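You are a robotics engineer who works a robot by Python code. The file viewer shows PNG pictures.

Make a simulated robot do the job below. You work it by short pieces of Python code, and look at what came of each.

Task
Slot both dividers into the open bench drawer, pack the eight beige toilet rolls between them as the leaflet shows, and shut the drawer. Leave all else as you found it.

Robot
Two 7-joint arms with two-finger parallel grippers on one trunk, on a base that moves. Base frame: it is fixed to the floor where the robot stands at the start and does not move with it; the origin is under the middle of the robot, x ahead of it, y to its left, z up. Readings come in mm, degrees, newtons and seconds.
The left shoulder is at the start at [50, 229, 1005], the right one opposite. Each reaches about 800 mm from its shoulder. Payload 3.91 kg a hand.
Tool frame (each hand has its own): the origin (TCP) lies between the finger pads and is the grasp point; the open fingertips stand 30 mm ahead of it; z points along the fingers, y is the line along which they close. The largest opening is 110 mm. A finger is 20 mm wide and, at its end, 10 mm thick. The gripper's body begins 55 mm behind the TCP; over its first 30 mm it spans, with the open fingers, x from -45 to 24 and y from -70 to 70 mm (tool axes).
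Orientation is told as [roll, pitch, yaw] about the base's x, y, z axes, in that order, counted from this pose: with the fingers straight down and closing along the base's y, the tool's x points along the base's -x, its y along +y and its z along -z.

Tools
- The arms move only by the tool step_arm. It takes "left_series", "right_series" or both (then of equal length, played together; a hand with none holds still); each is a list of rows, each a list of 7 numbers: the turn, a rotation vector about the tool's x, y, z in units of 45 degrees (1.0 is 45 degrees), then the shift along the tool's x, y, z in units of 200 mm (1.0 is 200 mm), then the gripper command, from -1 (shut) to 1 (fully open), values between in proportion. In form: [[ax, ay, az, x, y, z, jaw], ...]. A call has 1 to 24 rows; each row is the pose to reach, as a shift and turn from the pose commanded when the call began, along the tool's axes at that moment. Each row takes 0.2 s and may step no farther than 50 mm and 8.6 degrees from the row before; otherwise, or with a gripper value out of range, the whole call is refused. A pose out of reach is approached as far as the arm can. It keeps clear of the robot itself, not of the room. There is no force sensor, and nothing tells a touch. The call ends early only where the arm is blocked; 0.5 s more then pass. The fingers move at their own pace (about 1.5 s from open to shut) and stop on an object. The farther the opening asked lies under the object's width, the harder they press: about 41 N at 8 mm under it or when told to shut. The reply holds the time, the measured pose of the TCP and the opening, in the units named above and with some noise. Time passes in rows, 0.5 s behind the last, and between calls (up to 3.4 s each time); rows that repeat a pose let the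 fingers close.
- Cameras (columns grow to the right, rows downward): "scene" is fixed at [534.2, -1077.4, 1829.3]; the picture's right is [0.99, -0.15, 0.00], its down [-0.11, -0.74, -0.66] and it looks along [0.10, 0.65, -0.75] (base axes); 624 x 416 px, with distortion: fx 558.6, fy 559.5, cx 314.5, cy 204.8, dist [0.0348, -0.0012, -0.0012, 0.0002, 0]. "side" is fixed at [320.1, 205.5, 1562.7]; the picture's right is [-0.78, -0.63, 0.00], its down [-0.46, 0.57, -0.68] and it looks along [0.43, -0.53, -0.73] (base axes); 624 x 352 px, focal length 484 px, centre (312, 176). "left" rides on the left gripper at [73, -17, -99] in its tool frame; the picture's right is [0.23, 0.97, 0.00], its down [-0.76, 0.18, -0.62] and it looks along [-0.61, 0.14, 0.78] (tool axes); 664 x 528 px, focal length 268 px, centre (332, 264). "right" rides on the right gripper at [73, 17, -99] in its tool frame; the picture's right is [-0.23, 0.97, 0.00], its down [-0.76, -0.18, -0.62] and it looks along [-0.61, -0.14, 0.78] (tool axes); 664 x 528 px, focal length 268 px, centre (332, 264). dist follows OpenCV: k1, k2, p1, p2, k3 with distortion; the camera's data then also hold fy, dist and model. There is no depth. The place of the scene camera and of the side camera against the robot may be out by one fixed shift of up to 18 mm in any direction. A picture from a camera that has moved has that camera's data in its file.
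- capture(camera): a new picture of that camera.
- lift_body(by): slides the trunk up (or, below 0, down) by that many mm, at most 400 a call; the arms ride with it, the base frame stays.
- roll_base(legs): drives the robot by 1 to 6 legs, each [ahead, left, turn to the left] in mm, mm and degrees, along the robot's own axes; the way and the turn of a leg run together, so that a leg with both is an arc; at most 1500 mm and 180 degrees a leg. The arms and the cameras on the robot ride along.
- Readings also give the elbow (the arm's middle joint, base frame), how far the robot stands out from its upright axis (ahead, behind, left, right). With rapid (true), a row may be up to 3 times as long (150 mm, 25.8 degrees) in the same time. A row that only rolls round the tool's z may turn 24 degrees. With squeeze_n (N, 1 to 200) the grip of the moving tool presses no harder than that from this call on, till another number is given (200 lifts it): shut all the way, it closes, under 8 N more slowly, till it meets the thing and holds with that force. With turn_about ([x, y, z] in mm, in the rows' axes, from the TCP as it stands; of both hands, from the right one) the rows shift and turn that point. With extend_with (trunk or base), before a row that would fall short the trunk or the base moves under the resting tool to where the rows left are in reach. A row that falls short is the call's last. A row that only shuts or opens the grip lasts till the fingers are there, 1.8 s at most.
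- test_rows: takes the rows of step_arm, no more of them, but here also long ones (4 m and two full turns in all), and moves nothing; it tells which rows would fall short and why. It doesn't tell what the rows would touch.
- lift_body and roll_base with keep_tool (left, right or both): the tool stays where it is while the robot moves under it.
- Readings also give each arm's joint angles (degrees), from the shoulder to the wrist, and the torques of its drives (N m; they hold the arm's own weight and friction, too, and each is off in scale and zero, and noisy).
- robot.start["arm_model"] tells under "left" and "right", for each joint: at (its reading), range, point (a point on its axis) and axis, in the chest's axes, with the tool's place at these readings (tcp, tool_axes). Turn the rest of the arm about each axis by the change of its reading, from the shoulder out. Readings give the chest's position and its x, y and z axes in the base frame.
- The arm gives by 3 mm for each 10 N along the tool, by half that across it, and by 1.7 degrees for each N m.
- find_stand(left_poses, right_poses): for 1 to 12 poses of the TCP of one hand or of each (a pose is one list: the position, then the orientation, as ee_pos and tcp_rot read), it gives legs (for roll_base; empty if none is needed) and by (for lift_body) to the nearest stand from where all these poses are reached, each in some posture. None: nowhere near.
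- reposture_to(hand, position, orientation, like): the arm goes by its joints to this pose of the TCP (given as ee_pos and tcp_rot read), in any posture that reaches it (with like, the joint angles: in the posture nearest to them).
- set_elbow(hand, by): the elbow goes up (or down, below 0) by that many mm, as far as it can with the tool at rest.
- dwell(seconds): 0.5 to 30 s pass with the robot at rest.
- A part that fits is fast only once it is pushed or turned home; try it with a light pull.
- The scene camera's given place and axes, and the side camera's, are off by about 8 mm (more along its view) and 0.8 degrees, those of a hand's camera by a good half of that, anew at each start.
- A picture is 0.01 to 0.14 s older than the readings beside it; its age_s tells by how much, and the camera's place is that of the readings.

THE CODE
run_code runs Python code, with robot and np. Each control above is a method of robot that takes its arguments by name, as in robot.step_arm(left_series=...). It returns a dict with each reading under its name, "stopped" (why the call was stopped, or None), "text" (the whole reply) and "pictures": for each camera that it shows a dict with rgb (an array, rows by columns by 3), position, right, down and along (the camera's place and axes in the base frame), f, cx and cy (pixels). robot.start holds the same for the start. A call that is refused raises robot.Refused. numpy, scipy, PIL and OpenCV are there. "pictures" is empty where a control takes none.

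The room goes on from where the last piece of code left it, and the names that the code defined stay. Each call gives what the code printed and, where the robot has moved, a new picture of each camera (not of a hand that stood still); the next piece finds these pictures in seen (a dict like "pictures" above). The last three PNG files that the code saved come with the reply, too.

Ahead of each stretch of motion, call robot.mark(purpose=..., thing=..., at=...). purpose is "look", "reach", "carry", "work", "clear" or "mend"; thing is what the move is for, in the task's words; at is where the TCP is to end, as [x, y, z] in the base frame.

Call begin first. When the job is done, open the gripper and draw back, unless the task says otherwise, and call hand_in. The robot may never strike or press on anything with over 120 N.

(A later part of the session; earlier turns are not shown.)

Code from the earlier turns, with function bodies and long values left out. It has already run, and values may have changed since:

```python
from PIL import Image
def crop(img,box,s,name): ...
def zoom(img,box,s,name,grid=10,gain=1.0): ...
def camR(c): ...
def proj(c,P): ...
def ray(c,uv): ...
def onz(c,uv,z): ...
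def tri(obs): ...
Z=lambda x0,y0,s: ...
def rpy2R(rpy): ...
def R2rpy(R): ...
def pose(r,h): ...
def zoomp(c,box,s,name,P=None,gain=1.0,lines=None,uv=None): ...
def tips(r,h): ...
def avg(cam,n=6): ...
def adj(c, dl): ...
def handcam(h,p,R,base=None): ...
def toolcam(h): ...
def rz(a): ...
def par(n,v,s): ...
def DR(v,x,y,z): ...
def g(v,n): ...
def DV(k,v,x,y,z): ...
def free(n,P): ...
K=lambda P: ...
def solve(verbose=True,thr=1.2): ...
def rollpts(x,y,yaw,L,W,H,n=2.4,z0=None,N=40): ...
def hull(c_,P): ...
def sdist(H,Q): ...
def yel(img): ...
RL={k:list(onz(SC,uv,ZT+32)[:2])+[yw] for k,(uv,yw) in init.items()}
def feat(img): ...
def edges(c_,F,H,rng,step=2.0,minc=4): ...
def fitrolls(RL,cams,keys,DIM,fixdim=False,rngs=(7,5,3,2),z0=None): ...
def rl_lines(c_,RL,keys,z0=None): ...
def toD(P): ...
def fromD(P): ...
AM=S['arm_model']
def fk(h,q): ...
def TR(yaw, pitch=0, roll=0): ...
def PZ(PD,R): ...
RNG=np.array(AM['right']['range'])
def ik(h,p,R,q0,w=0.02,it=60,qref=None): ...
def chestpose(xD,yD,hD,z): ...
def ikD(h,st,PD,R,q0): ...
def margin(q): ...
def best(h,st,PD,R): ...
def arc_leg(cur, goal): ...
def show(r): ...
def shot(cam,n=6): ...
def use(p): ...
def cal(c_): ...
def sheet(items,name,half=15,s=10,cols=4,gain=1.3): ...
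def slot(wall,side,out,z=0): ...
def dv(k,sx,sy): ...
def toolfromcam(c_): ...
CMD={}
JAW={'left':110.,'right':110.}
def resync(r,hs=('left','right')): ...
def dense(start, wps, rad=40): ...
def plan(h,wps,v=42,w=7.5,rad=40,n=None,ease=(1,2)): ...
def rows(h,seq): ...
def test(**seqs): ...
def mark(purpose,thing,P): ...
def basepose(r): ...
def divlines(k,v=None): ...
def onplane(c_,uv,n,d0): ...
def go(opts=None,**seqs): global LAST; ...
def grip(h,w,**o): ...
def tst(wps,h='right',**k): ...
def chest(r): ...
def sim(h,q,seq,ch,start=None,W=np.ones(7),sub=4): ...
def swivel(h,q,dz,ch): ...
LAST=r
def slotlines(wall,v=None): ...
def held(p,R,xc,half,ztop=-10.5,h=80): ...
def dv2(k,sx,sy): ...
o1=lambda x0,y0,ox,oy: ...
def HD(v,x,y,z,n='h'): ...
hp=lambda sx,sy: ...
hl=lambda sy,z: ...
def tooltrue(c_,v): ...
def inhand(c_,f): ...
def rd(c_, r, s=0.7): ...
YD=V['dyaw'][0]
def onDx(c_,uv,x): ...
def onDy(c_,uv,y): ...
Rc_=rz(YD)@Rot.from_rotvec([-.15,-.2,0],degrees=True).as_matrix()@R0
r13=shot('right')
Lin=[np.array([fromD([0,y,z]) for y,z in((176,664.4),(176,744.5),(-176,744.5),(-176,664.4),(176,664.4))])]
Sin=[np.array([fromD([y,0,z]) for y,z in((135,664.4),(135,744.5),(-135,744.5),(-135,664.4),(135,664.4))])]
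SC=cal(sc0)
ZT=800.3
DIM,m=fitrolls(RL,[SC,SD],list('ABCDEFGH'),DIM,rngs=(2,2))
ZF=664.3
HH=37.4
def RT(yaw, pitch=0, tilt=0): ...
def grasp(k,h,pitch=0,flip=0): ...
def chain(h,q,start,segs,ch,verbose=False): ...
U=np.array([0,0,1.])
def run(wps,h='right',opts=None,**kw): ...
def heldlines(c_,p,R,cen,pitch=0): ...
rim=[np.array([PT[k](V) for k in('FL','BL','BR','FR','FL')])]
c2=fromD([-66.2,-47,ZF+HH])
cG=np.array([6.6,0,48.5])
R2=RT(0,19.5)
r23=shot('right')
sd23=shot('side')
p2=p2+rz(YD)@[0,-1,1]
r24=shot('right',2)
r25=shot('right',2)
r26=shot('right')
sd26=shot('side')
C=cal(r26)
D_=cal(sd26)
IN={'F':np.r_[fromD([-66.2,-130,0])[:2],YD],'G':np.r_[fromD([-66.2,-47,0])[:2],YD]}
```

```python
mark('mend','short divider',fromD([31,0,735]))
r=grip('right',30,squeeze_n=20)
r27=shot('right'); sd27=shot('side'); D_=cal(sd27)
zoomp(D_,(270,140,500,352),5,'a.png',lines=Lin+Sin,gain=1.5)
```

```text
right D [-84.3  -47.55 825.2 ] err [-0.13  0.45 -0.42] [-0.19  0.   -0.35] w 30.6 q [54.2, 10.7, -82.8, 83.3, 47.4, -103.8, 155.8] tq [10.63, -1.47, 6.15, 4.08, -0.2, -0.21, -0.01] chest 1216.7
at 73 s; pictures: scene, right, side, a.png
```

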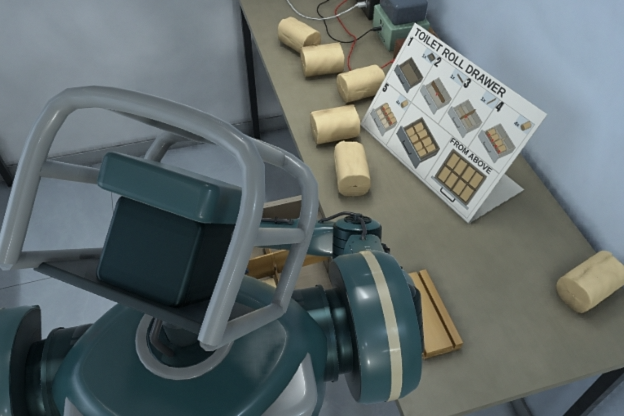

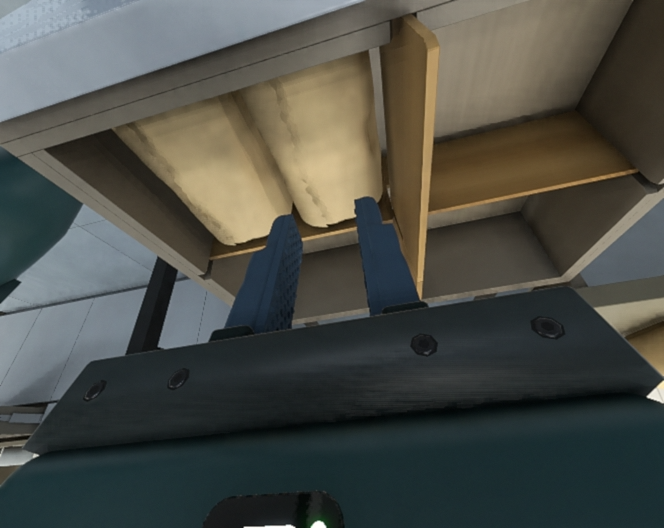

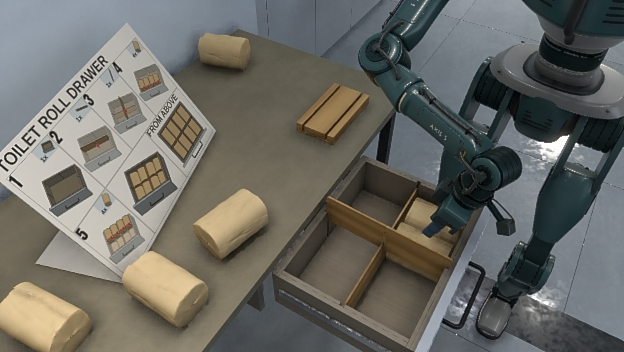

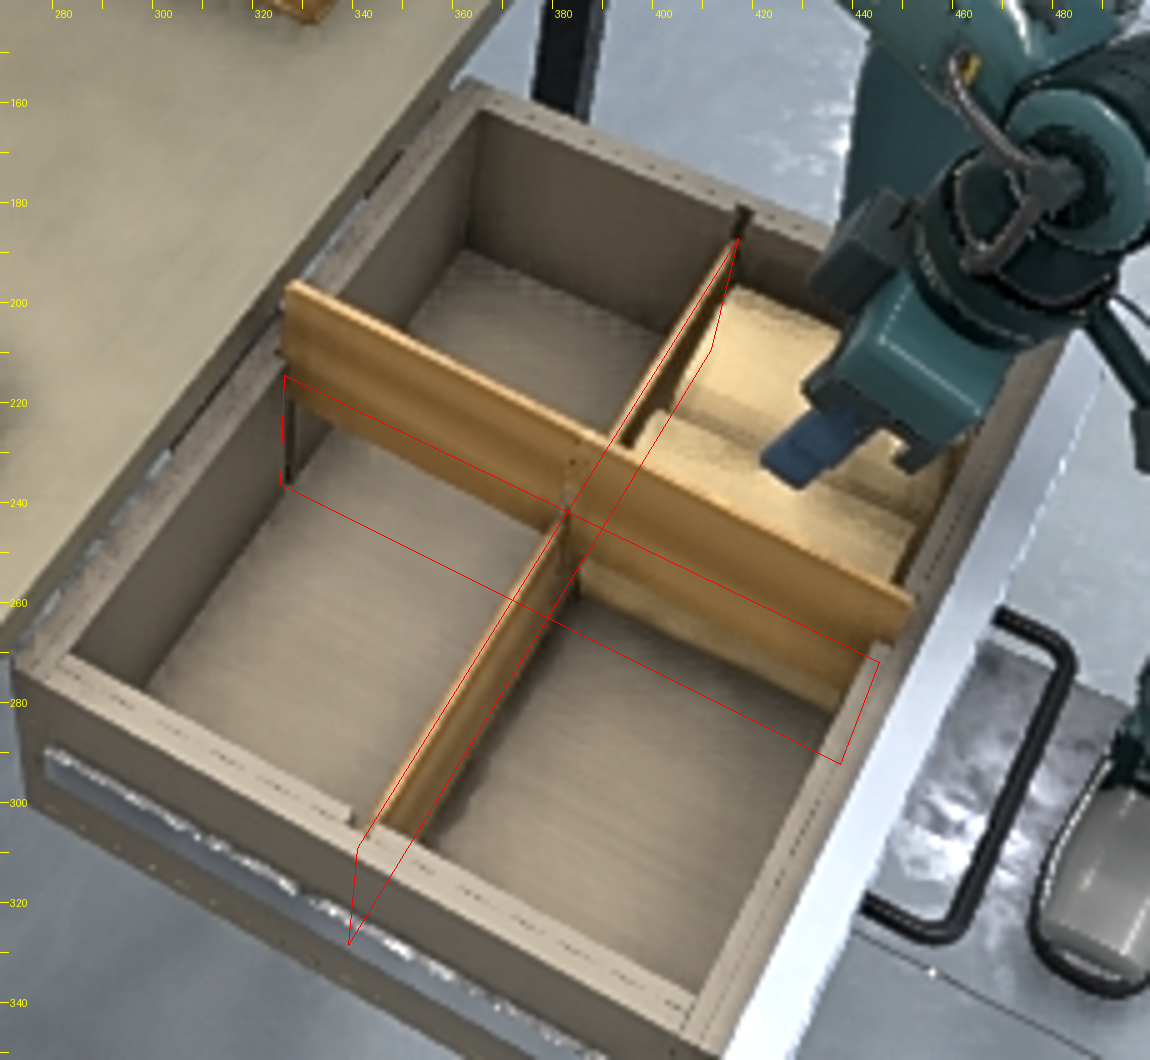

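```python
zz=Z(270,140,5); C=cal(r27)
P_=[onDy(D_,zz(*u),0) for u in((293,284),(580,432),(910,599))]; print(P_)
bk=sheet([(r27,(432,46)),(r27,(430,140)),(r27,(424,250)),(r27,(421,285)),(r27,(395,222)),(r27,(388,195)),(r27,(410,22)),(sd27,(384,240))],'a.png')
```

```text
[array([132.43,  -0.  , 807.12]), array([  0.98,  -0.  , 798.36]), array([-137.12,   -0.  ,  790.97])]
at 73 s; pictures: a.png
```

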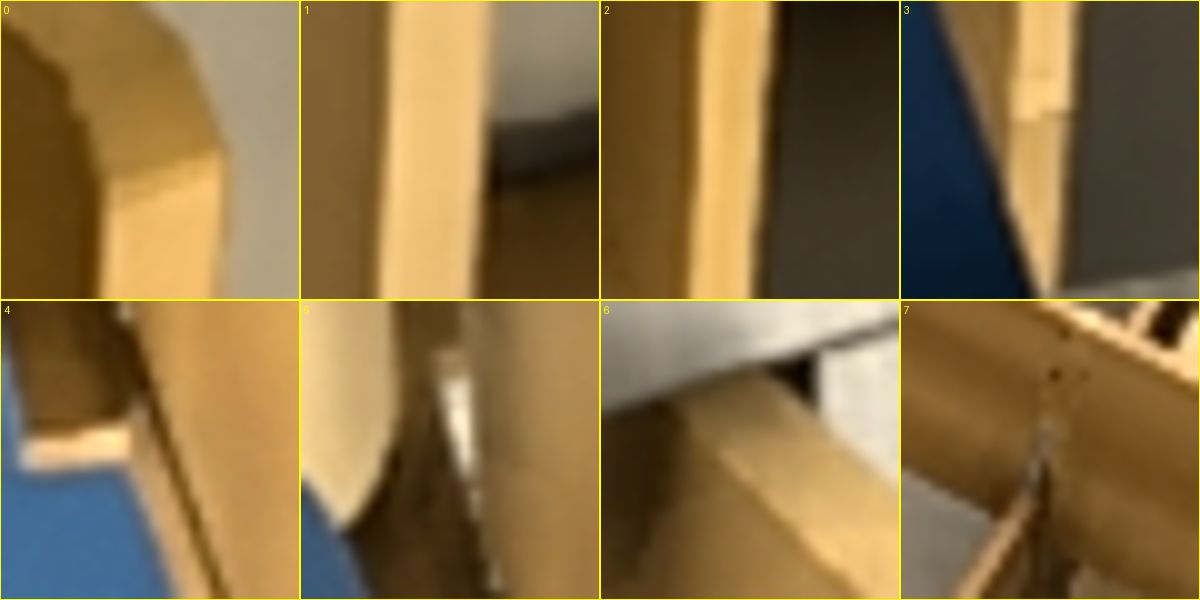

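```python
Rm=RT(0,3.4); pm=fromD([30.5,0,789])
mark('mend','short divider',pm)
r=run([(fromD([-60,-40,852]),RT(0,15),30),(pm-60*Rm[:,2],Rm,30),(pm,Rm,30)],v=32,rad=[25,22],ease=(2,3))
r28=shot('right'); sd28=shot('side')
bk=sheet([(r28,(302,204)),(r13,(302,204)),(r28,(236,16)),(r13,(236,16))],'a.png')
```

```text
right D [ 32.2    1.06 788.9 ] err [ 1.7   1.06 -0.1 ] [-0.1   0.   -0.09] w 30.6 q [49.8, 28.9, -73.0, 80.3, 54.1, -82.6, 134.1] tq [10.81, 0.46, 6.21, 3.95, -0.15, 0.02, 0.02] chest 1216.8
at 75 s; pictures: scene, right, side, a.png
```

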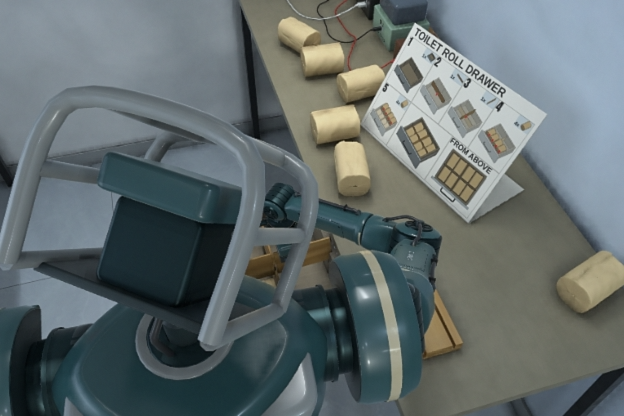

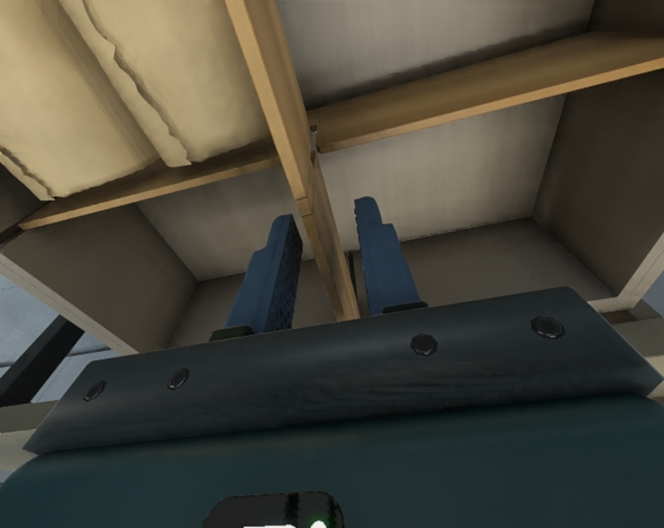

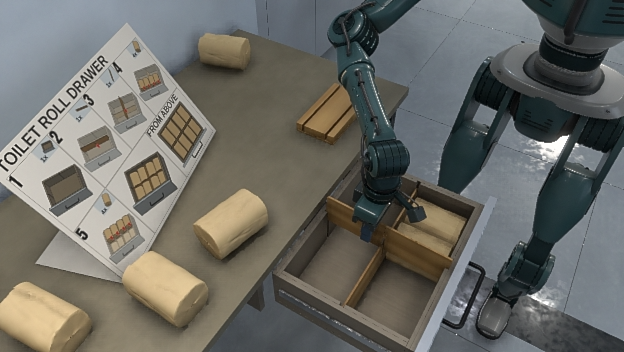

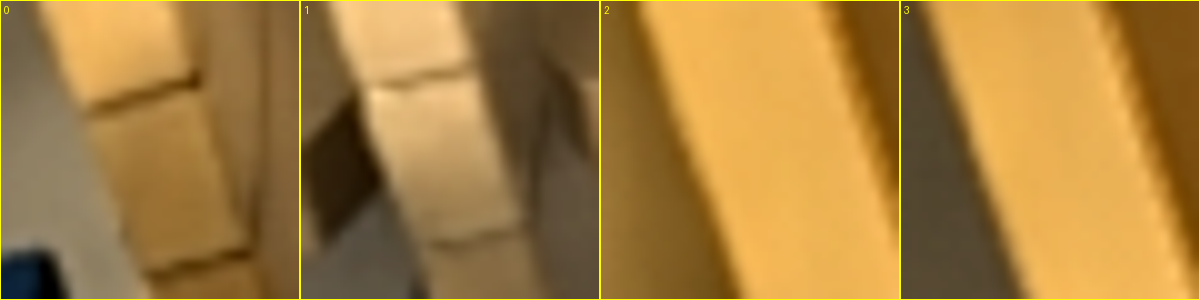

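```python
r=grip('right',0,squeeze_n=200)
r=run([(fromD([30.6,-0.3,780.5]),Rc_,0),(fromD([30.6,-0.3,760]),Rc_,0)],v=8,w=1.2,rad=0,ease=(1,2))
r29=shot('right'); sd29=shot('side'); D_=cal(sd29)
bk=sheet([(r29,(302,204)),(r13,(302,204)),(r29,(236,16)),(r13,(236,16))],'b.png')
zoomp(D_,(270,140,500,352),5,'a.png',lines=Lin+[Sin[0]+[0,0,27.5]],gain=1.5)
```

```text
right D [ 32.07   0.87 788.7 ] err [ 1.57  0.87 -0.3 ] [-0.1   0.   -0.09] w 3.2 q [49.8, 28.9, -73.0, 80.3, 54.1, -82.6, 134.1] tq [11.32, 0.63, 6.49, 3.69, -0.13, 0.04, -0.04] chest 1216.8
right D [ 31.1   -0.42 760.1 ] err [ 0.5  -0.12  0.1 ] [-0.45  0.4  -0.09] w 3.1 q [48.1, 28.5, -73.6, 75.8, 56.2, -76.6, 130.7] tq [10.75, -0.65, 6.58, 4.76, 0.23, 0.45, -0.01] chest 1215.3
at 77 s; pictures: scene, right, side, b.png, a.png
```

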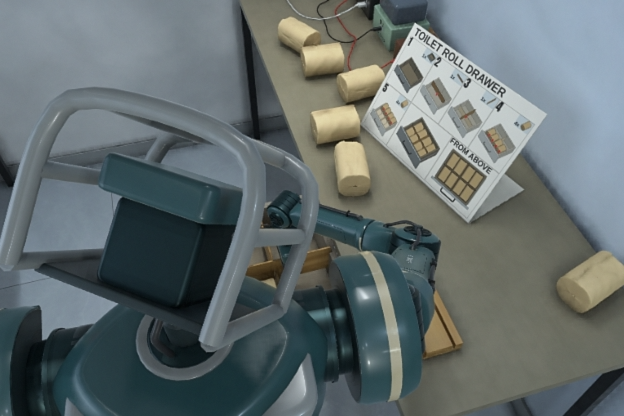

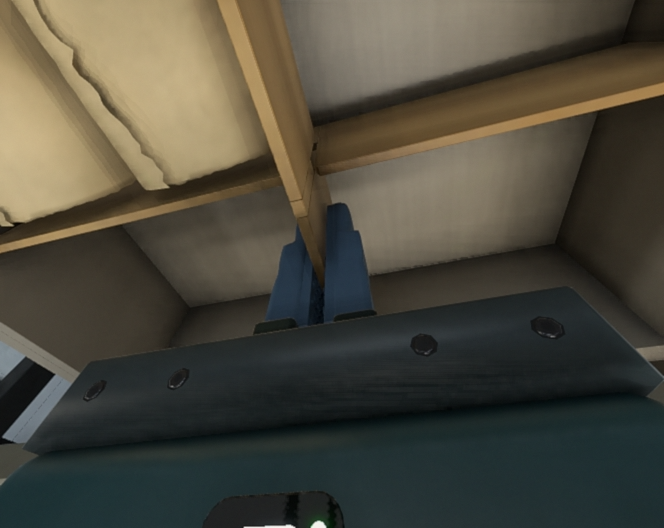

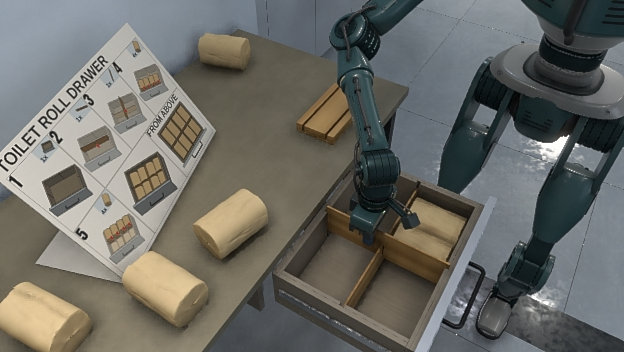

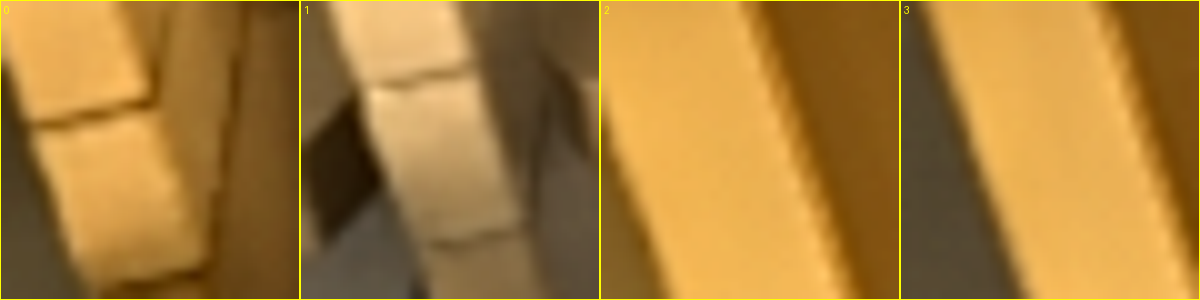

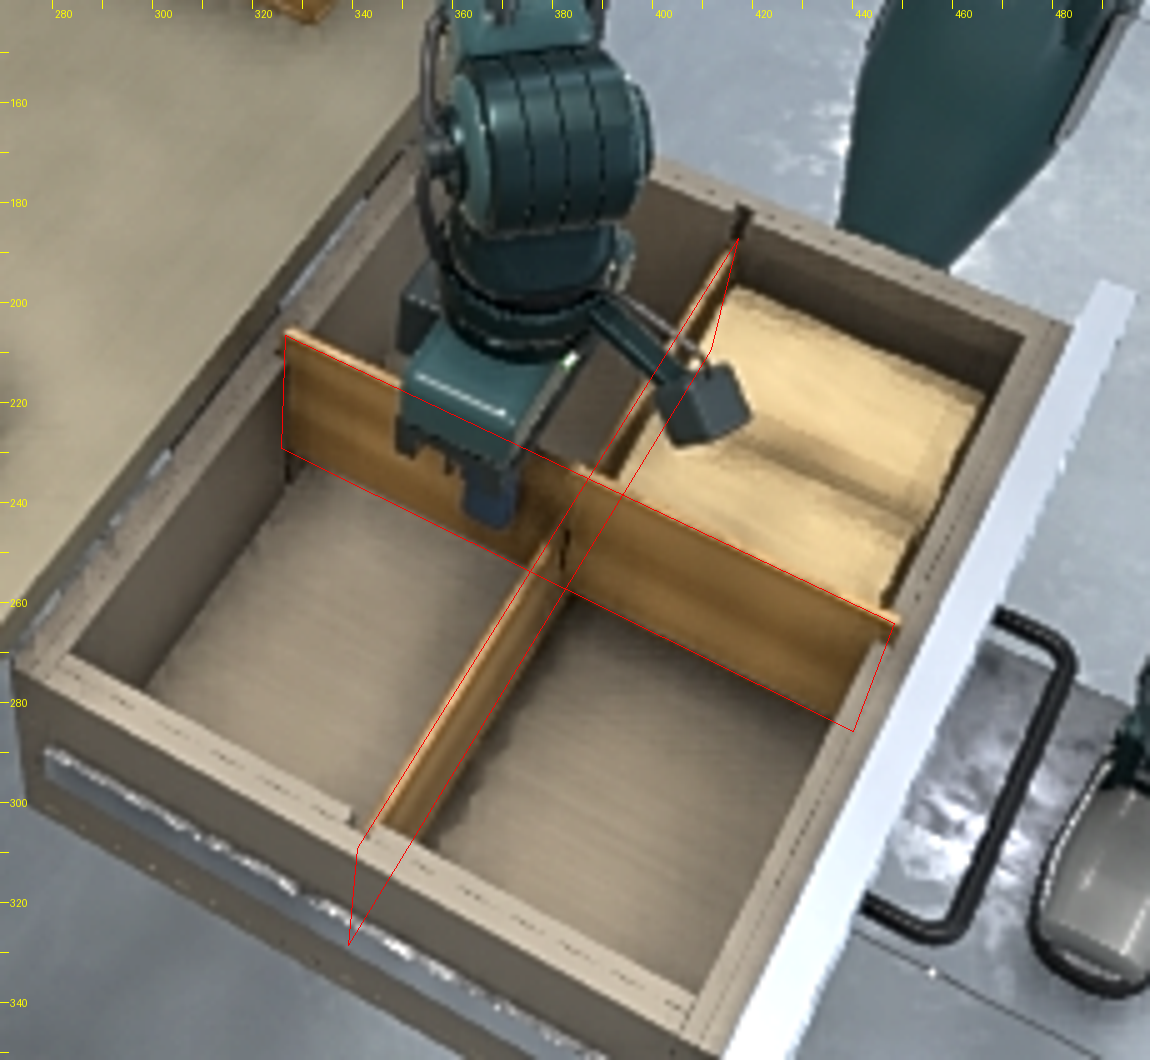

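```python
r=run([(fromD([30.0,0,730.5]),Rc_,0)],v=10,ease=(1,2))
r30=shot('right'); sd30=shot('side'); D_=cal(sd30)
bk=sheet([(r30,(302,204)),(r13,(302,204)),(r30,(236,16)),(r13,(236,16))],'b.png',half=20,s=7)
zoomp(D_,(270,140,500,352),5,'a.png',lines=Lin+Sin,gain=1.5)
```

```text
right D [ 31.89   1.   729.6 ] err [ 1.89  1.   -0.9 ] [-0.25  0.7  -0.18] w 3.1 q [46.1, 26.2, -73.8, 70.2, 55.1, -72.7, 128.4] tq [10.49, -1.51, 5.94, 6.09, 0.38, 0.67, 0.03] chest 1215.4
at 79 s; pictures: scene, right, side, b.png, a.png
```

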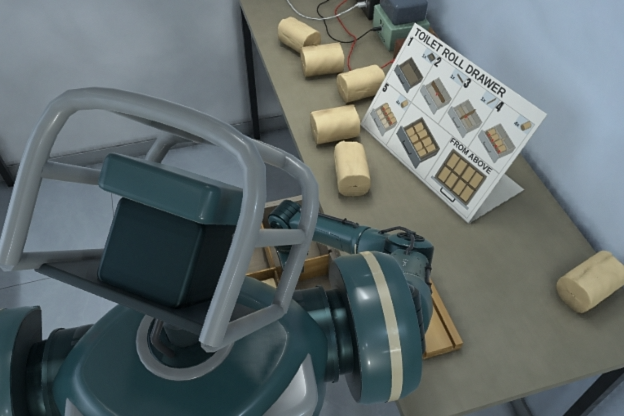

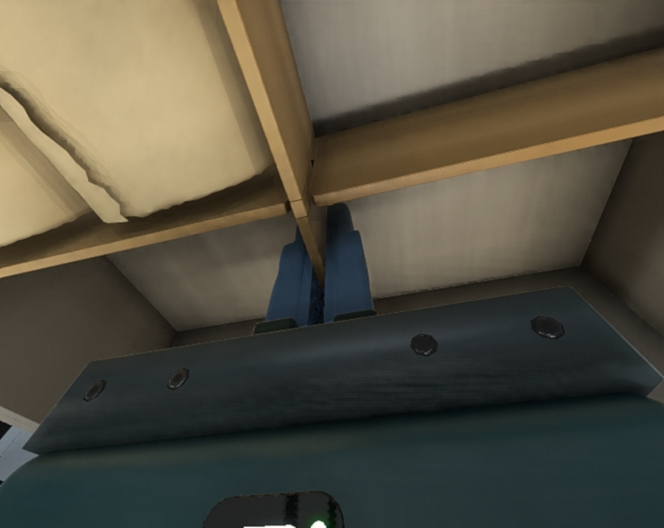

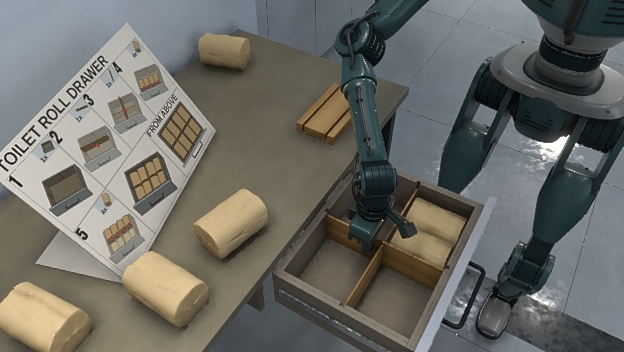

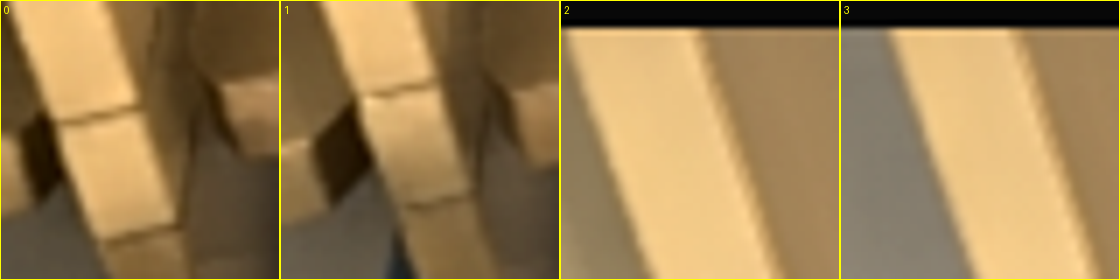

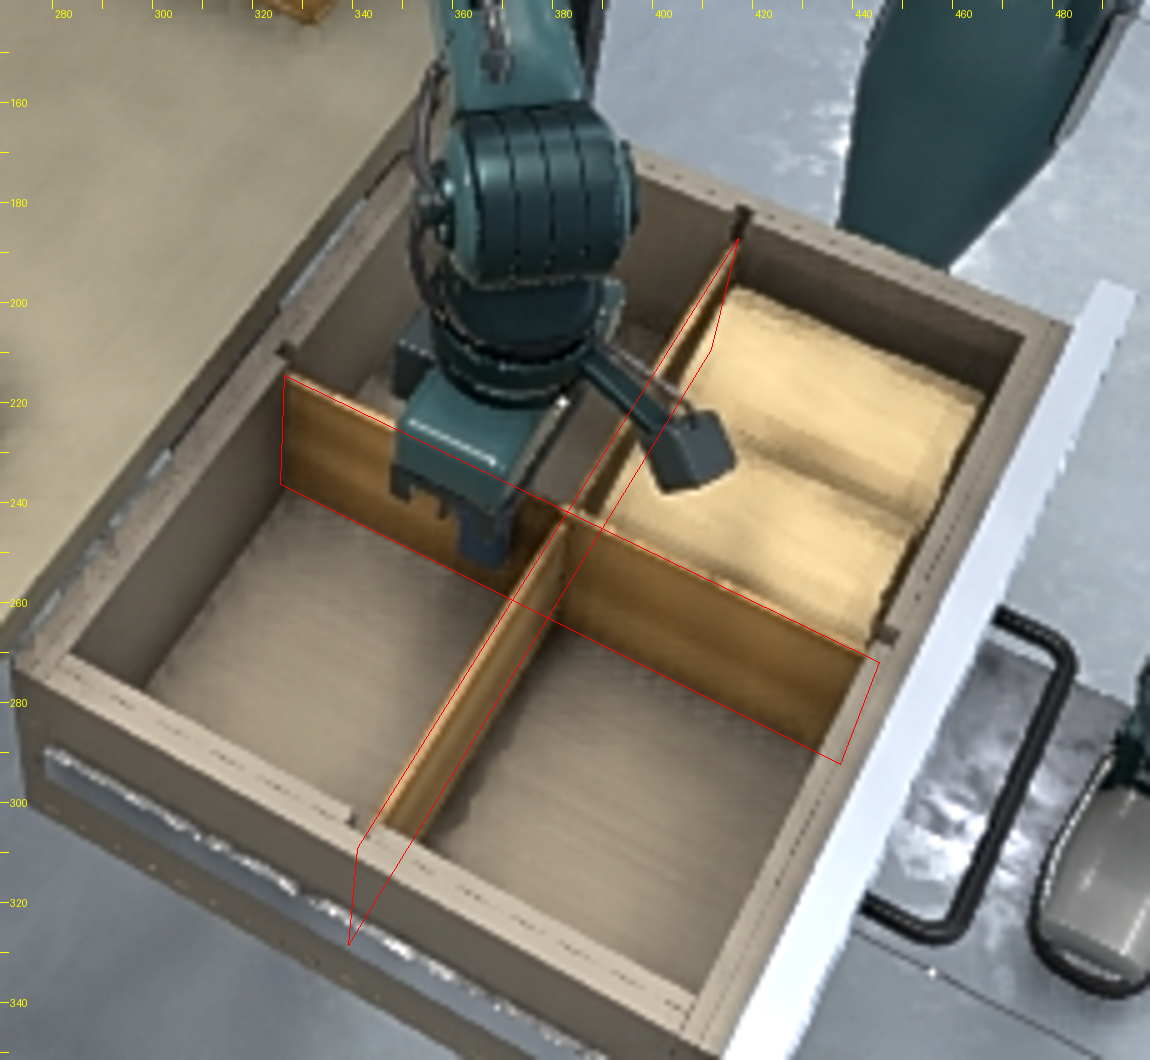

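```python
lp=shot('left'); CL=cal(lp)
for n,uv in [('leg',(456,43)),('leg2',(590,70)),('wallfoot',(620,78)),('wallfoot',(492,282))]: print(n,toD(onz(CL,uv,0)))
print('scene leg',toD(onz(SC,(12,184),0)))
Image.fromarray(lp['rgb']).resize((1328,1056)).save('a.png')
def arcpts(cur,leg,n=20):
    out=[]
    for t in np.linspace(0,1,n):
        th=np.radians(leg[2])*t
        M=np.eye(2) if abs(th)<1e-6 else np.array([[np.sin(th),-(1-np.cos(th))],[1-np.cos(th),np.sin(th)]])/th
        out.append(np.r_[np.array(cur[:2])+(rz(cur[2])[:2,:2]@M@np.array(leg[:2])*t),cur[2]+leg[2]*t])
    return np.array(out)
def clear(P):
    box=lambda x0,x1,y0,y1:np.hypot(np.maximum(0,np.maximum(x0-P[:,0],P[:,0]-x1)),np.maximum(0,np.maximum(y0-P[:,1],P[:,1]-y1))).min()
    return round(box(-165,150,-215,215)),round(box(-210,-165,-80,80)),round(box(144,700,-440,1250))
A0=np.array([-175.5,-456.5,84.5]); A1=np.array([-470,20,47.]); A2=np.array([-130,570,10.])
for a_,b_ in((A0,A1),(A1,A2)):
    lg=arc_leg(a_,b_); print(lg,clear(arcpts(a_,lg)))
```

```text
leg [-908.52 -333.47    0.  ]
leg2 [-1392.7   -327.87     0.  ]
wallfoot [-1512.44  -321.53     0.  ]
wallfoot [-1560.82   643.5      0.  ]
scene leg [-917.45 1254.15    0.  ]
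[319.1641436827864, 472.6118984595447, -37.5] (178, 212, 320)
[571.107026028639, 326.76371865272426, -37.0] (210, 231, 274)
at 79 s; pictures: a.png
```

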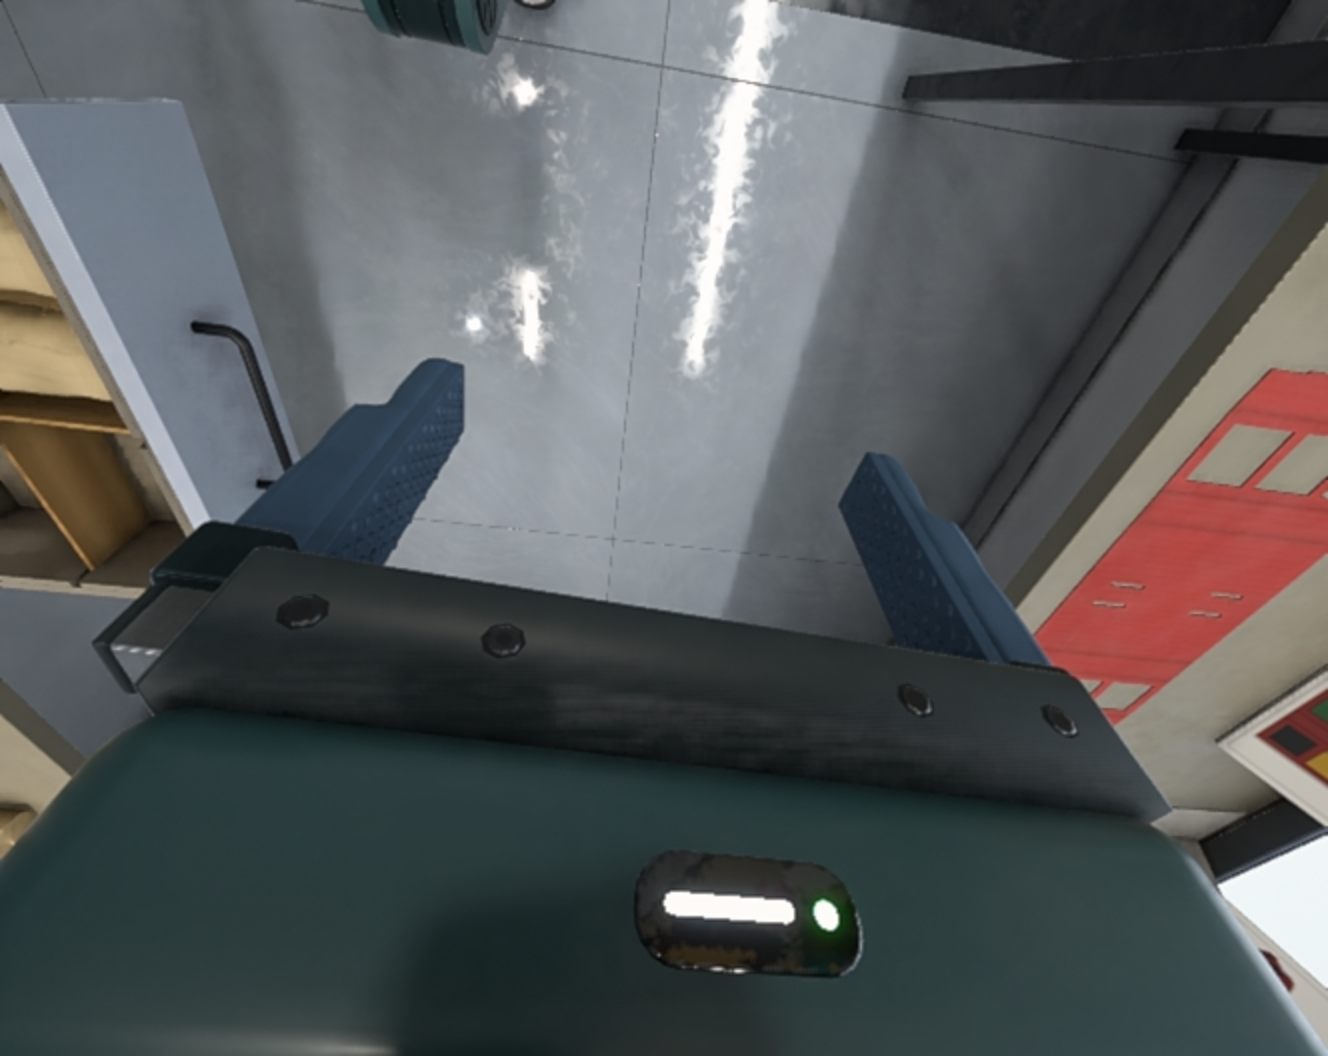

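```python
def cell(x,y,R,cen,dz=0): return fromD([x,y,ZF+HH+dz])-R@cen
def trip(k,x,y,first,prev_up,pitch=0,flip=0,yawc=0):
    p,R,cen=grasp(k,-1 if first else 20,pitch,flip); Rc=RT(yawc,pitch,np.sign(y)*12 if first else 0); pc=cell(x,y,Rc,cen,1)
    yaw=RL[k][2]-YD+flip; zc=(955 if first else 975)
    mid=toD(p)*.35+np.array([x,y,0])*.65
    a=(k+' pick',[(fromD([mid[0],mid[1],935]),RT(yaw*.35+yawc*.65,pitch),90),(np.r_[p[:2],935],R,96),(p,R,96)],dict(rad=[80,30]))
    b=(k+' put',[(np.r_[p[:2],zc],R,60),(fromD([mid[0],mid[1],zc-20]),RT(yaw*.35+yawc*.65,pitch),60),(pc+135*U,Rc,60),(pc,Rc,60)],dict(rad=[30,80,30]))
    c=(k+' out',[(pc-80*Rc[:,2],Rc,80)],{})
    return [a,b,c]
pH,RH,cH=grasp('H',-1,12)
qn=LAST['right_joint angles']; ch=chest(LAST); p0=CMD['right'][0]
toH=('toH',[(p0+75*U,RT(0),22),(fromD([170,-90,905]),RT(5,5),70),(pH-60*RH[:,2],RH,96),(pH,RH,96)],dict(rad=[25,80,30],ease=(2,3)))
qH=chain('right',qn,CMD['right'],[toH],ch)
RHc=RT(0,12,12); pHc=cell(-66.2,121,RHc,cH,1)
for dz in(-50,-80):
    print('place from here, trunk',dz); ch2=(ch[0]+[0,0,dz],ch[1])
    c_,Rc=ch2; q2=ik('right',Rc.T@(pH-c_),Rc.T@RH,qH,qref=qH)[0]
    q3=chain('right',q2,(pH,RH),[('H put',[(pH+50*U,RH,60),(fromD([170,-50,915]),RT(5,12,5),60),(pHc+135*U,RHc,60),(pHc,RHc,60)],dict(rad=[30,80,30]))],ch2)
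for st in [(-130,570,10,1216),(-170,560,0,1216),(-200,560,10,1216)]:
    print('STAND',st); c2,R2c=chestpose(*st)
    tr=lambda p,R:(ch[1]@R2c.T@(p-c2)+ch[0],ch[1]@R2c.T@R)
    pc_,Rc2=tr(pHc+200*U,RHc); print('carry pose here',toD(pc_))
    q=chain('right',qH,(pH,RH),[('H side',[(pH+50*U,RH,60),(pc_,Rc2,60)],dict(rad=30))],ch)
    sg=[('H put',[(pHc,RHc,60)],{}),('H out',[(pHc-80*RHc[:,2],RHc,80)],{})]
    sg+=trip('E',-66,49,False,0)+trip('D',66,121,True,0)+trip('C',66,49,False,0)+trip('B',66,-121,True,0)+trip('A',66,-49,False,0)
    chain('right',q,(pHc+200*U,RHc),sg,(c2,R2c))
```

```text
toH 22 err 0.0 margin 27 end [ 42.  91. -84.  55. 111. -47.  28.] elbow z min 1025 max step 11.0
place from here, trunk -50
H put 25 err 0.0 margin 12 end [ 57.  -4. -75.  38.  39. -73. 133.] elbow z min 1003 max step 11.0
place from here, trunk -80
H put 25 err 0.0 margin 8 end [ 58.  -1. -73.  46.  38. -79. 134.] elbow z min 977 max step 11.0
STAND (-130, 570, 10, 1216)
carry pose here [ 279.4  -521.49  929.64]
H side 13 err 0.0 margin 0 end [  41.  147. -126.  128.  153.  -21.  -80.] elbow z min 1216 max step 27.0
H put 7 err 42.0 margin 0 end [  93.  145. -147.  104.   95.  -37.  -40.] elbow z min 1186 max step 86.0
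H out 4 err 31.1 margin 0 end [  78.  147. -144.  110.  108.  -28.  -51.] elbow z min 1199 max step 6.0
E pick 15 err 0.0 margin 3 end [ 48.  95. -78. 115.  80. -62. -45.] elbow z min 1223 max step 10.0
E put 18 err 0.0 margin 0 end [  95.  143. -147.  103.   66.  -40.  -16.] elbow z min 1177 max step 17.0
E out 4 err 0.0 margin 0 end [  81.  147. -132.  115.   74.  -45.  -18.] elbow z min 1190 max step 6.0
D pick 14 err 0.0 margin 1 end [  87.   67. -120.  121.   70.  -63.   70.] elbow z min 1199 max step 10.0
D put 14 err 1.3 margin 1 end [  71.   96. -146.  100.  105.  -14.   -8.] elbow z min 1183 max step 28.0
D out 4 err 0.0 margin 5 end [  69.  115. -127.  110.   97.  -34.   -8.] elbow z min 1215 max step 8.0
C pick 16 err 0.0 margin 11 end [ 74.  36. -93.  89.  77. -78.  59.] elbow z min 1144 max step 11.0
C put 20 err 0.0 margin 3 end [  79.  106. -144.  100.   76.  -26.   11.] elbow z min 1153 max step 9.0
C out 4 err 0.0 margin 8 end [  73.  121. -124.  112.   79.  -42.    3.] elbow z min 1221 max step 8.0
B pick 19 err 0.0 margin 7 end [ 73.  15. -98.  87.  74. -78.  87.] elbow z min 1127 max step 10.0
B put 26 err 0.0 margin 2 end [  57.   87. -145.   66.  156.  -12.  -55.] elbow z min 1137 max step 28.0
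B out 4 err 0.0 margin 3 end [  57.  107. -122.   84.   96.  -26.  -13.] elbow z min 1202 max step 24.0
A pick 25 err 4.8 margin 0 end [ 66. -10. -84.  65.  64. -89. 145.] elbow z min 1094 max step 13.0
A put 27 err 13.0 margin 1 end [  72.  100. -144.   78.  126.  -24.  -37.] elbow z min 1102 max step 14.0
A out 4 err 0.0 margin 11 end [  62.  114. -119.   90.  108.  -37.  -26.] elbow z min 1223 max step 10.0
STAND (-170, 560, 0, 1216)
carry pose here [ 277.7  -400.93  929.68]
H side 13 err 0.0 margin 8 end [  53.  139. -108.  134.  105.  -31.  -24.] elbow z min 1215 max step 10.0
H put 7 err 0.0 margin 0 end [  61.   94. -147.  107.  -73.   -7.  160.] elbow z min 1207 max step 131.0
H out 4 err 0.0 margin 5 end [  55.  115. -130.  117.  -71.    9.  148.] elbow z min 1221 max step 8.0
E pick 15 err 0.0 margin 1 end [-58. 132.  12. 101. -70.  38. 129.] elbow z min 1291 max step 42.0
E put 18 err 0.0 margin 0 end [-66. 110. -30. 107. -40. -11. 147.] elbow z min 1240 max step 17.0
E out 4 err 0.0 margin 7 end [-34. 119. -58. 119. -51.  -8. 155.] elbow z min 1256 max step 13.0
D pick 14 err 26.2 margin 0 end [-65. 147.  27. 109.  99. -36.  61.] elbow z min 1310 max step 74.0
D put 14 err 12.4 margin 0 end [-13.  80. -40.  97.  85. -38.   6.] elbow z min 1149 max step 20.0
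D out 4 err 0.0 margin 37 end [-15.  99. -41. 107. 102. -32.   1.] elbow z min 1167 max step 7.0
C pick 16 err 0.0 margin 4 end [ 55.   7. -52.  63.  44. -98.  34.] elbow z min 1030 max step 19.0
C put 20 err 0.0 margin 0 end [ -9.  87. -45.  97.  76. -37.  15.] elbow z min 1039 max step 27.0
C out 4 err 0.0 margin 36 end [ -8. 104. -47. 108.  87. -33.  15.] elbow z min 1202 max step 7.0
B pick 19 err 0.0 margin 0 end [ 52.  -8. -60.  62.  40. -97.  59.] elbow z min 1010 max step 21.0
B put 26 err 0.0 margin 0 end [  3.  79. -53.  64.  85. -37. -12.] elbow z min 1022 max step 13.0
B out 4 err 0.0 margin 52 end [  0.  95. -54.  82.  88. -36.  -3.] elbow z min 1159 max step 7.0
A pick 25 err 64.9 margin 0 end [ 71. -22. -89.  46.  75. -81. 130.] elbow z min 1009 max step 44.0
A put 27 err 19.5 margin 1 end [  61.   86. -119.   77.  107.  -34.  -18.] elbow z min 1125 max step 14.0
A out 4 err 0.0 margin 29 end [  68.   99. -110.   88.   96.  -48.  -13.] elbow z min 1197 max step 6.0
STAND (-200, 560, 10, 1216)
carry pose here [ 288.37 -451.36  929.66]
H side 12 err 0.0 margin 0 end [  55.  147. -116.  132.  112.  -30.  -32.] elbow z min 1216 max step 11.0
H put 7 err 0.0 margin 0 end [  50.   93. -147.  105.   95.   20.    1.] elbow z min 1207 max step 26.0
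H out 4 err 0.0 margin 2 end [  35.  111. -128.  115.   67.   13.   21.] elbow z min 1225 max step 13.0
E pick 15 err 0.0 margin 0 end [-52. 145. -17. 102. -18.  19.  91.] elbow z min 1304 max step 20.0
E put 18 err 0.0 margin 0 end [  1.  99. -92. 105.  -9.  -6. 109.] elbow z min 1243 max step 9.0
E out 4 err 0.0 margin 27 end [  2. 114. -92. 117. -10.  -3. 109.] elbow z min 1259 max step 6.0
D pick 14 err 53.0 margin 1 end [-60. 146.  -3. 110.   0.   5. 153.] elbow z min 1328 max step 28.0
D put 14 err 52.2 margin 0 end [-66.  97.  -8.  97. -55.  14. 164.] elbow z min 1213 max step 28.0
D out 4 err 0.0 margin 7 end [-26. 109. -48. 105. -35.  16. 149.] elbow z min 1223 max step 21.0
C pick 16 err 105.1 margin 1 end [-65. 145.  20.  89. -20.  28. 171.] elbow z min 1301 max step 9.0
C put 20 err 98.5 margin 0 end [-66. 111. -21.  96. -42.   3. 161.] elbow z min 1241 max step 14.0
C out 4 err 0.0 margin 8 end [-34. 118. -48. 107. -40.   7. 158.] elbow z min 1257 max step 13.0
B pick 19 err 158.8 margin 0 end [-65. 147.  23. 111.  -1.   3. 171.] elbow z min 1311 max step 7.0
B put 26 err 149.5 margin 0 end [-33.  80. -26.  62. -81.  30. 163.] elbow z min 1156 max step 17.0
B out 4 err 0.0 margin 8 end [-35. 105. -47.  80. -46.  15. 153.] elbow z min 1181 max step 20.0
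A pick 25 err 245.1 margin 0 end [-64. 147.  52. 115. 101. -41. 144.] elbow z min 1278 max step 67.0
A put 27 err 236.0 margin 0 end [-42.  51.  31.  75.  66. -67. -24.] elbow z min 1066 max step 18.0
A out 4 err 0.0 margin 13 end [-53.  52.  47.  87.  69. -77. -20.] elbow z min 1073 max step 6.0
at 79 s; pictures: none, as the robot has not moved
```

```python
import time
def rotm(a_,t):
    K_=np.array([[0,-a_[2],a_[1]],[a_[2],0,-a_[0]],[-a_[1],a_[0],0]]); return np.eye(3)+np.sin(t)*K_+(1-np.cos(t))*K_@K_
_M={h:(np.array(AM[h]['point']),np.array(AM[h]['axis'])/np.linalg.norm(AM[h]['axis'],axis=1)[:,None],np.array(AM[h]['at']),np.array(AM[h]['tcp']),np.array(AM[h]['tool_axes']).T) for h in AM}
def fk(h,q):
    Pp,Ax,at,tcp,ta=_M[h]; R=np.eye(3); t=np.zeros(3); P=np.zeros((7,3)); A=np.zeros((7,3)); dq=np.radians(np.array(q)-at)
    for i in range(7):
        P[i]=R@Pp[i]+t; A[i]=R@Ax[i]; R=R@rotm(Ax[i],dq[i]); t=P[i]-R@Pp[i]
    return R@tcp+t,R@ta,P,A
def chain2(h,q,start,segs,ch,verbose=False):
    sv=(CMD[h],JAW[h]); CMD[h]=start; worst=[0,99,0,99]
    for name,wps,kw in segs:
        s_=plan(h,wps,**kw); o=sim(h,q,s_,ch,sub=1); q=o[-1][0]; CMD[h]=s_[-1][:2]
        Q=np.array([t[0] for t in o]); er=max(t[1] for t in o); mg=np.min(np.minimum(Q-RNG[:,0],RNG[:,1]-Q),0); stp=np.abs(np.diff(Q,axis=0)).max(); w6=np.abs(Q[:,5]).min()
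        worst=[max(worst[0],er),min(worst[1],np.delete(mg,5).min()),max(worst[2],stp),min(worst[3],w6)]
        if verbose: print(name,len(s_),'err',round(er,1),'mg',mg.round(),'end',q.round(),'elb zmin',round(min(t[2][2] for t in o)),o[-1][2].round(),'step',stp.round())
    CMD[h],JAW[h]=sv; return q,np.round(worst,1)
def leftsegs(order='EDCBA',flips={}):
    cells=[(-66,49,False),(66,121,True),(66,49,False),(66,-121,True),(66,-49,False)]
    return sum([trip(k,*c_,0,0,flips.get(k,0)) for k,c_ in zip(order,cells)],[])
t0=time.time()
for st in [(-110,550,10,1280),(-145,530,20,1280),(-150,570,10,1280),(-190,560,20,1260),(-130,590,15,1260)]:
    c2,R2c=chestpose(*st); ps=fromD([200,150,960]); Rs=RT(50)
    qa=ik('right',R2c.T@(ps-c2),R2c.T@Rs,np.array([20,40,-10,120,60,-105,0.]),qref=np.array([20,40,-10,120,60,-105,0.]))[0]
    qa=swivel('right',qa,-200,(c2,R2c))
    print(st,qa.round(),chain2('right',qa,(ps,Rs),leftsegs(),(c2,R2c),verbose=st==(-145,530,20,1280))[1],round(time.time()-t0))
```

```text
(-110, 550, 10, 1280) [ -24.   31.   36.  125.   43. -115.  -47.] [294.9   1.3  97.    0.3] 1
E pick 14 err 0.0 mg [ 23.  30.  84.  13. 120.   1. 104.] end [-27.  33.  30. 114.  41. -99. -68.] elb zmin 1037 [ -54.  133. 1044.] step 6.0
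E put 18 err 0.0 mg [ 19.  12.  68.  11. 115.   1. 105.] end [-38. -10.  73.  95.  34. -76. -59.] elb zmin 1032 [-205.  300. 1032.] step 7.0
E out 4 err 0.0 mg [ 23.  12.  70.  35. 125.  27. 114.] end [-43. -11.  77. 109.  39. -88. -55.] elb zmin 1036 [-228.  301. 1051.] step 6.0
D pick 14 err 0.0 mg [ 24.  11.  72.   6. 126.   0. 120.] end [ -11.   29.   -2.  117.   29. -102.   36.] elb zmin 998 [   4.  179. 1011.] step 18.0
D put 14 err 0.0 mg [  3.  43. 101.   6. 101.   1. 129.] end [-50.  20.  32.  92.  57. -63. -20.] elb zmin 1012 [-175.  150. 1081.] step 12.0
D out 4 err 0.0 mg [  7.  44. 106.  39. 102.  44. 152.] end [-59.  22.  41. 105.  62. -71. -17.] elb zmin 1089 [-197.  132. 1122.] step 5.0
C pick 16 err 0.0 mg [  7.  45. 106.  12. 104.   5. 128.] end [  29.   23.  -30.   86.   33. -101.   40.] elb zmin 1035 [ 165.  282. 1035.] step 12.0
C put 20 err 0.0 mg [  3.  43.  94.  10. 101.   4. 118.] end [-51.  20.  38.  93.  47. -64. -19.] elb zmin 1039 [-179.  148. 1087.] step 27.0
C out 4 err 0.0 mg [  6.  43. 100.  36. 112.  42. 154.] end [-60.  20.  47. 108.  52. -73. -15.] elb zmin 1094 [-203.  136. 1124.] step 6.0
B pick 19 err 0.0 mg [  6.  30. 100.   9. 113.   1. 105.] end [ 32.   7. -44.  80.  27. -99.  65.] elb zmin 1018 [ 155.  372. 1026.] step 11.0
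B put 26 err 0.0 mg [  1.  30.  91.   8. 106.   0. 101.] end [-43.  35.  39.  58.  52. -49. -35.] elb zmin 1029 [-105.  103. 1088.] step 25.0
B out 4 err 0.0 mg [  8.  55. 100.  62. 112.  56. 140.] end [-58.  32.  47.  81.  52. -59. -25.] elb zmin 1097 [-154.   94. 1132.] step 9.0
A pick 25 err 0.0 mg [  6.  10.  94.   2. 113.   2.  39.] end [ 45. -13. -53.  54.  28. -93. 131.] elb zmin 1024 [ 157.  489. 1079.] step 16.0
A put 27 err 14.3 mg [ 63.  10.  45.   2. 105.   1.  36.] end [   2.   84. -102.   72.   41.   15.   72.] elb zmin 1050 [  83.   43. 1228.] step 16.0
A out 4 err 0.0 mg [ 68.  48.  45.  56. 123. 100. 100.] end [   2.   99. -101.   88.   37.   14.   72.] elb zmin 1245 [  82.   40. 1310.] step 6.0
(-145, 530, 20, 1280) [ -29.   27.   47.  126.   43. -115.  -47.] [14.3  0.8 26.8  3.3] 1
(-150, 570, 10, 1280) [ -16.   35.   33.  116.   42. -115.  -49.] [ 0.   1.  27.2 13.3] 2
(-190, 560, 20, 1260) [ -24.   37.   46.  116.   48. -115.  -46.] [28.4  0.6 27.8 11. ] 3
(-130, 590, 15, 1260) [ -28.   34.   49.  120.   49. -115.  -52.] [213.2   0.2  42.4   0.6] 3
at 79 s; pictures: none, as the robot has not moved
```

```python
def trip(k,x,y,first,pitch=0,flip=0,via=None):
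    p,R,cen=grasp(k,-1 if first else 20,pitch,flip); Rc=RT(0,pitch,np.sign(y)*12 if first else 0); pc=cell(x,y,Rc,cen,1)
    yaw=RL[k][2]-YD+flip; zc=p[2]+38; pd=toD(p)
    vi=[[215,110]] if k in 'ED' else [[290,380],[215,110]]
    if k=='E': vi=[[130,70]]
    n=len(vi); Rv=[RT(yaw*(n-i)/(n+1),pitch) for i in range(n)]
    a=(k+' pick',[(fromD([*v_,(925 if i==0 else 900)]),Rv[i],90) for i,v_ in list(enumerate(vi))[::-1]]+[(np.r_[p[:2],925],R,96),(p,R,96)],dict(rad=[120]*n+[30]))
    b=(k+' put',[(np.r_[p[:2],zc],R,60)]+[(fromD([*v_,zc]),Rv[i],60) for i,v_ in enumerate(vi)]+[(pc+135*U,Rc,60),(pc,Rc,60)],dict(rad=[25]+[120]*n+[30]))
    c=(k+' out',[(pc-(100 if first else 85)*Rc[:,2],Rc,80)],{})
    return [a,b,c]
def leftsegs(order='EDCBA',flips={}):
    cells=[(-66,49,False),(66,-121,True),(66,-49,False),(66,121,True),(66,49,False)]
    return sum([trip(k,*c_,0,flips.get(k,0)) for k,c_ in zip(order,cells)],[])
res_=[]
SG=leftsegs()
for x in(-120,-160,-200):
  for y in(520,560,600):
    for hd in(0,10,20):
      for z in(1240,1280):
        st=(x,y,hd,z); c2,R2c=chestpose(*st); ps=fromD([200,150,960]); Rs=RT(50)
        qa=ik('right',R2c.T@(ps-c2),R2c.T@Rs,np.array([20,40,-10,120,60,-105,0.]),qref=np.array([20,40,-10,120,60,-105,0.]),it=25)[0]
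        qa=swivel('right',qa,-200,(c2,R2c)); w_=chain2('right',qa,(ps,Rs),SG,(c2,R2c))[1]
        if w_[0]<3: print(st,w_)
```

```text
(-120, 520, 10, 1240) [ 0.1  0.1 47.1  3. ]
(-120, 520, 20, 1280) [ 0.   0.6 17.  53.3]
(-120, 560, 10, 1280) [ 0.   0.3 14.  54.6]
(-120, 560, 20, 1280) [ 0.   0.5 17.2 53.2]
(-120, 600, 0, 1240) [ 1.1  0.9 25.3 21.9]
(-120, 600, 0, 1280) [ 0.   0.1 14.  21.3]
(-120, 600, 10, 1280) [ 0.   2.7 14.2 52.1]
(-120, 600, 20, 1280) [ 0.   0.9 15.9 49.5]
(-160, 520, 20, 1240) [ 0.6  0.6 30.1 59.1]
(-160, 520, 20, 1280) [ 0.   2.  13.8 55.3]
(-160, 560, 10, 1240) [ 0.5  2.3 23.5 59.5]
(-160, 560, 20, 1280) [ 0.   1.9 13.1 54. ]
(-160, 600, 0, 1240) [ 0.   0.6 17.2 32.4]
(-160, 600, 0, 1280) [ 0.   0.2 18.7 26.7]
(-160, 600, 10, 1240) [ 0.3  3.7 37.  58.2]
(-160, 600, 10, 1280) [ 0.   3.8 15.4 51.8]
(-160, 600, 20, 1280) [ 0.1  0.7 17.1 48.1]
(-200, 520, 20, 1240) [ 0.   2.8 16.3 60.9]
(-200, 520, 20, 1280) [ 0.   0.4 16.1 56.9]
(-200, 560, 10, 1240) [ 0.   0.4 15.2 20.1]
(-200, 560, 20, 1240) [ 0.   0.9 15.3 60.1]
(-200, 560, 20, 1280) [ 0.   5.9 13.3 54.3]
(-200, 600, 10, 1240) [ 0.   5.9 13.6 57.7]
(-200, 600, 20, 1240) [ 0.   1.3 16.8 56.8]
at 79 s; pictures: none, as the robot has not moved
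```

```python
mark('clear','short divider',p0+75*U)
grip('right',22)
mark('reach','toilet roll',pH)
r=run(toH[1],**toH[2])
r31=shot('right'); sd31=shot('side'); C=cal(r31); D_=cal(sd31)
def fit1(k,C):
    C['es']=3; T_={k:RL[k].copy()}; m=fitrolls(T_,[C],[k],DIM,fixdim=True,rngs=(4,3,2))[1]
    pt,Rt=toolfromcam(C0) if False else (None,None); print(k,'shift',rz(-YD)[:2,:2]@(T_[k]-RL[k])[:2],'yaw',(T_[k]-RL[k])[2].round(1),'med',round(m,1)); return T_
T_=fit1('H',C); pt,Rt=toolfromcam(r31); print('centre in tool',Rt.T@(np.r_[T_['H'][:2],ZT+HH]-pt),cH)
zoomp(C,(0,0,664,400),1.8,'a.png',lines=rl_lines(C,T_,'H'))
zoomp(D_,(270,140,500,352),5,'b.png',lines=Lin+Sin,gain=1.5)
```

```text
right D [ 29.29   0.42 730.4 ] err [-0.71  0.42 -0.1 ] [ 0.15  0.1  -0.19] w 22.1 q [46.1, 25.9, -74.2, 70.5, 54.3, -72.8, 129.2] tq [10.82, 1.32, 5.63, 3.98, -0.09, 0.02, 0.01] chest 1215.4
right D [ 613.11 -278.4   867.1 ] err [-0.14  0.28  1.06] [-0.27  0.23 -0.26] w 96.1 q [42.7, 90.3, -84.2, 54.2, 110.9, -47.1, 27.7] tq [3.48, 9.81, 4.98, -3.35, -0.2, 0.21, 0.02] chest 1216.0
H shift [-1.84 -1.59] yaw 0.0 med 1.4
centre in tool [ 0.33 -1.64 27.42] [-0.21  0.   29.02]
at 84 s; pictures: scene, right, side, a.png, b.png
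```

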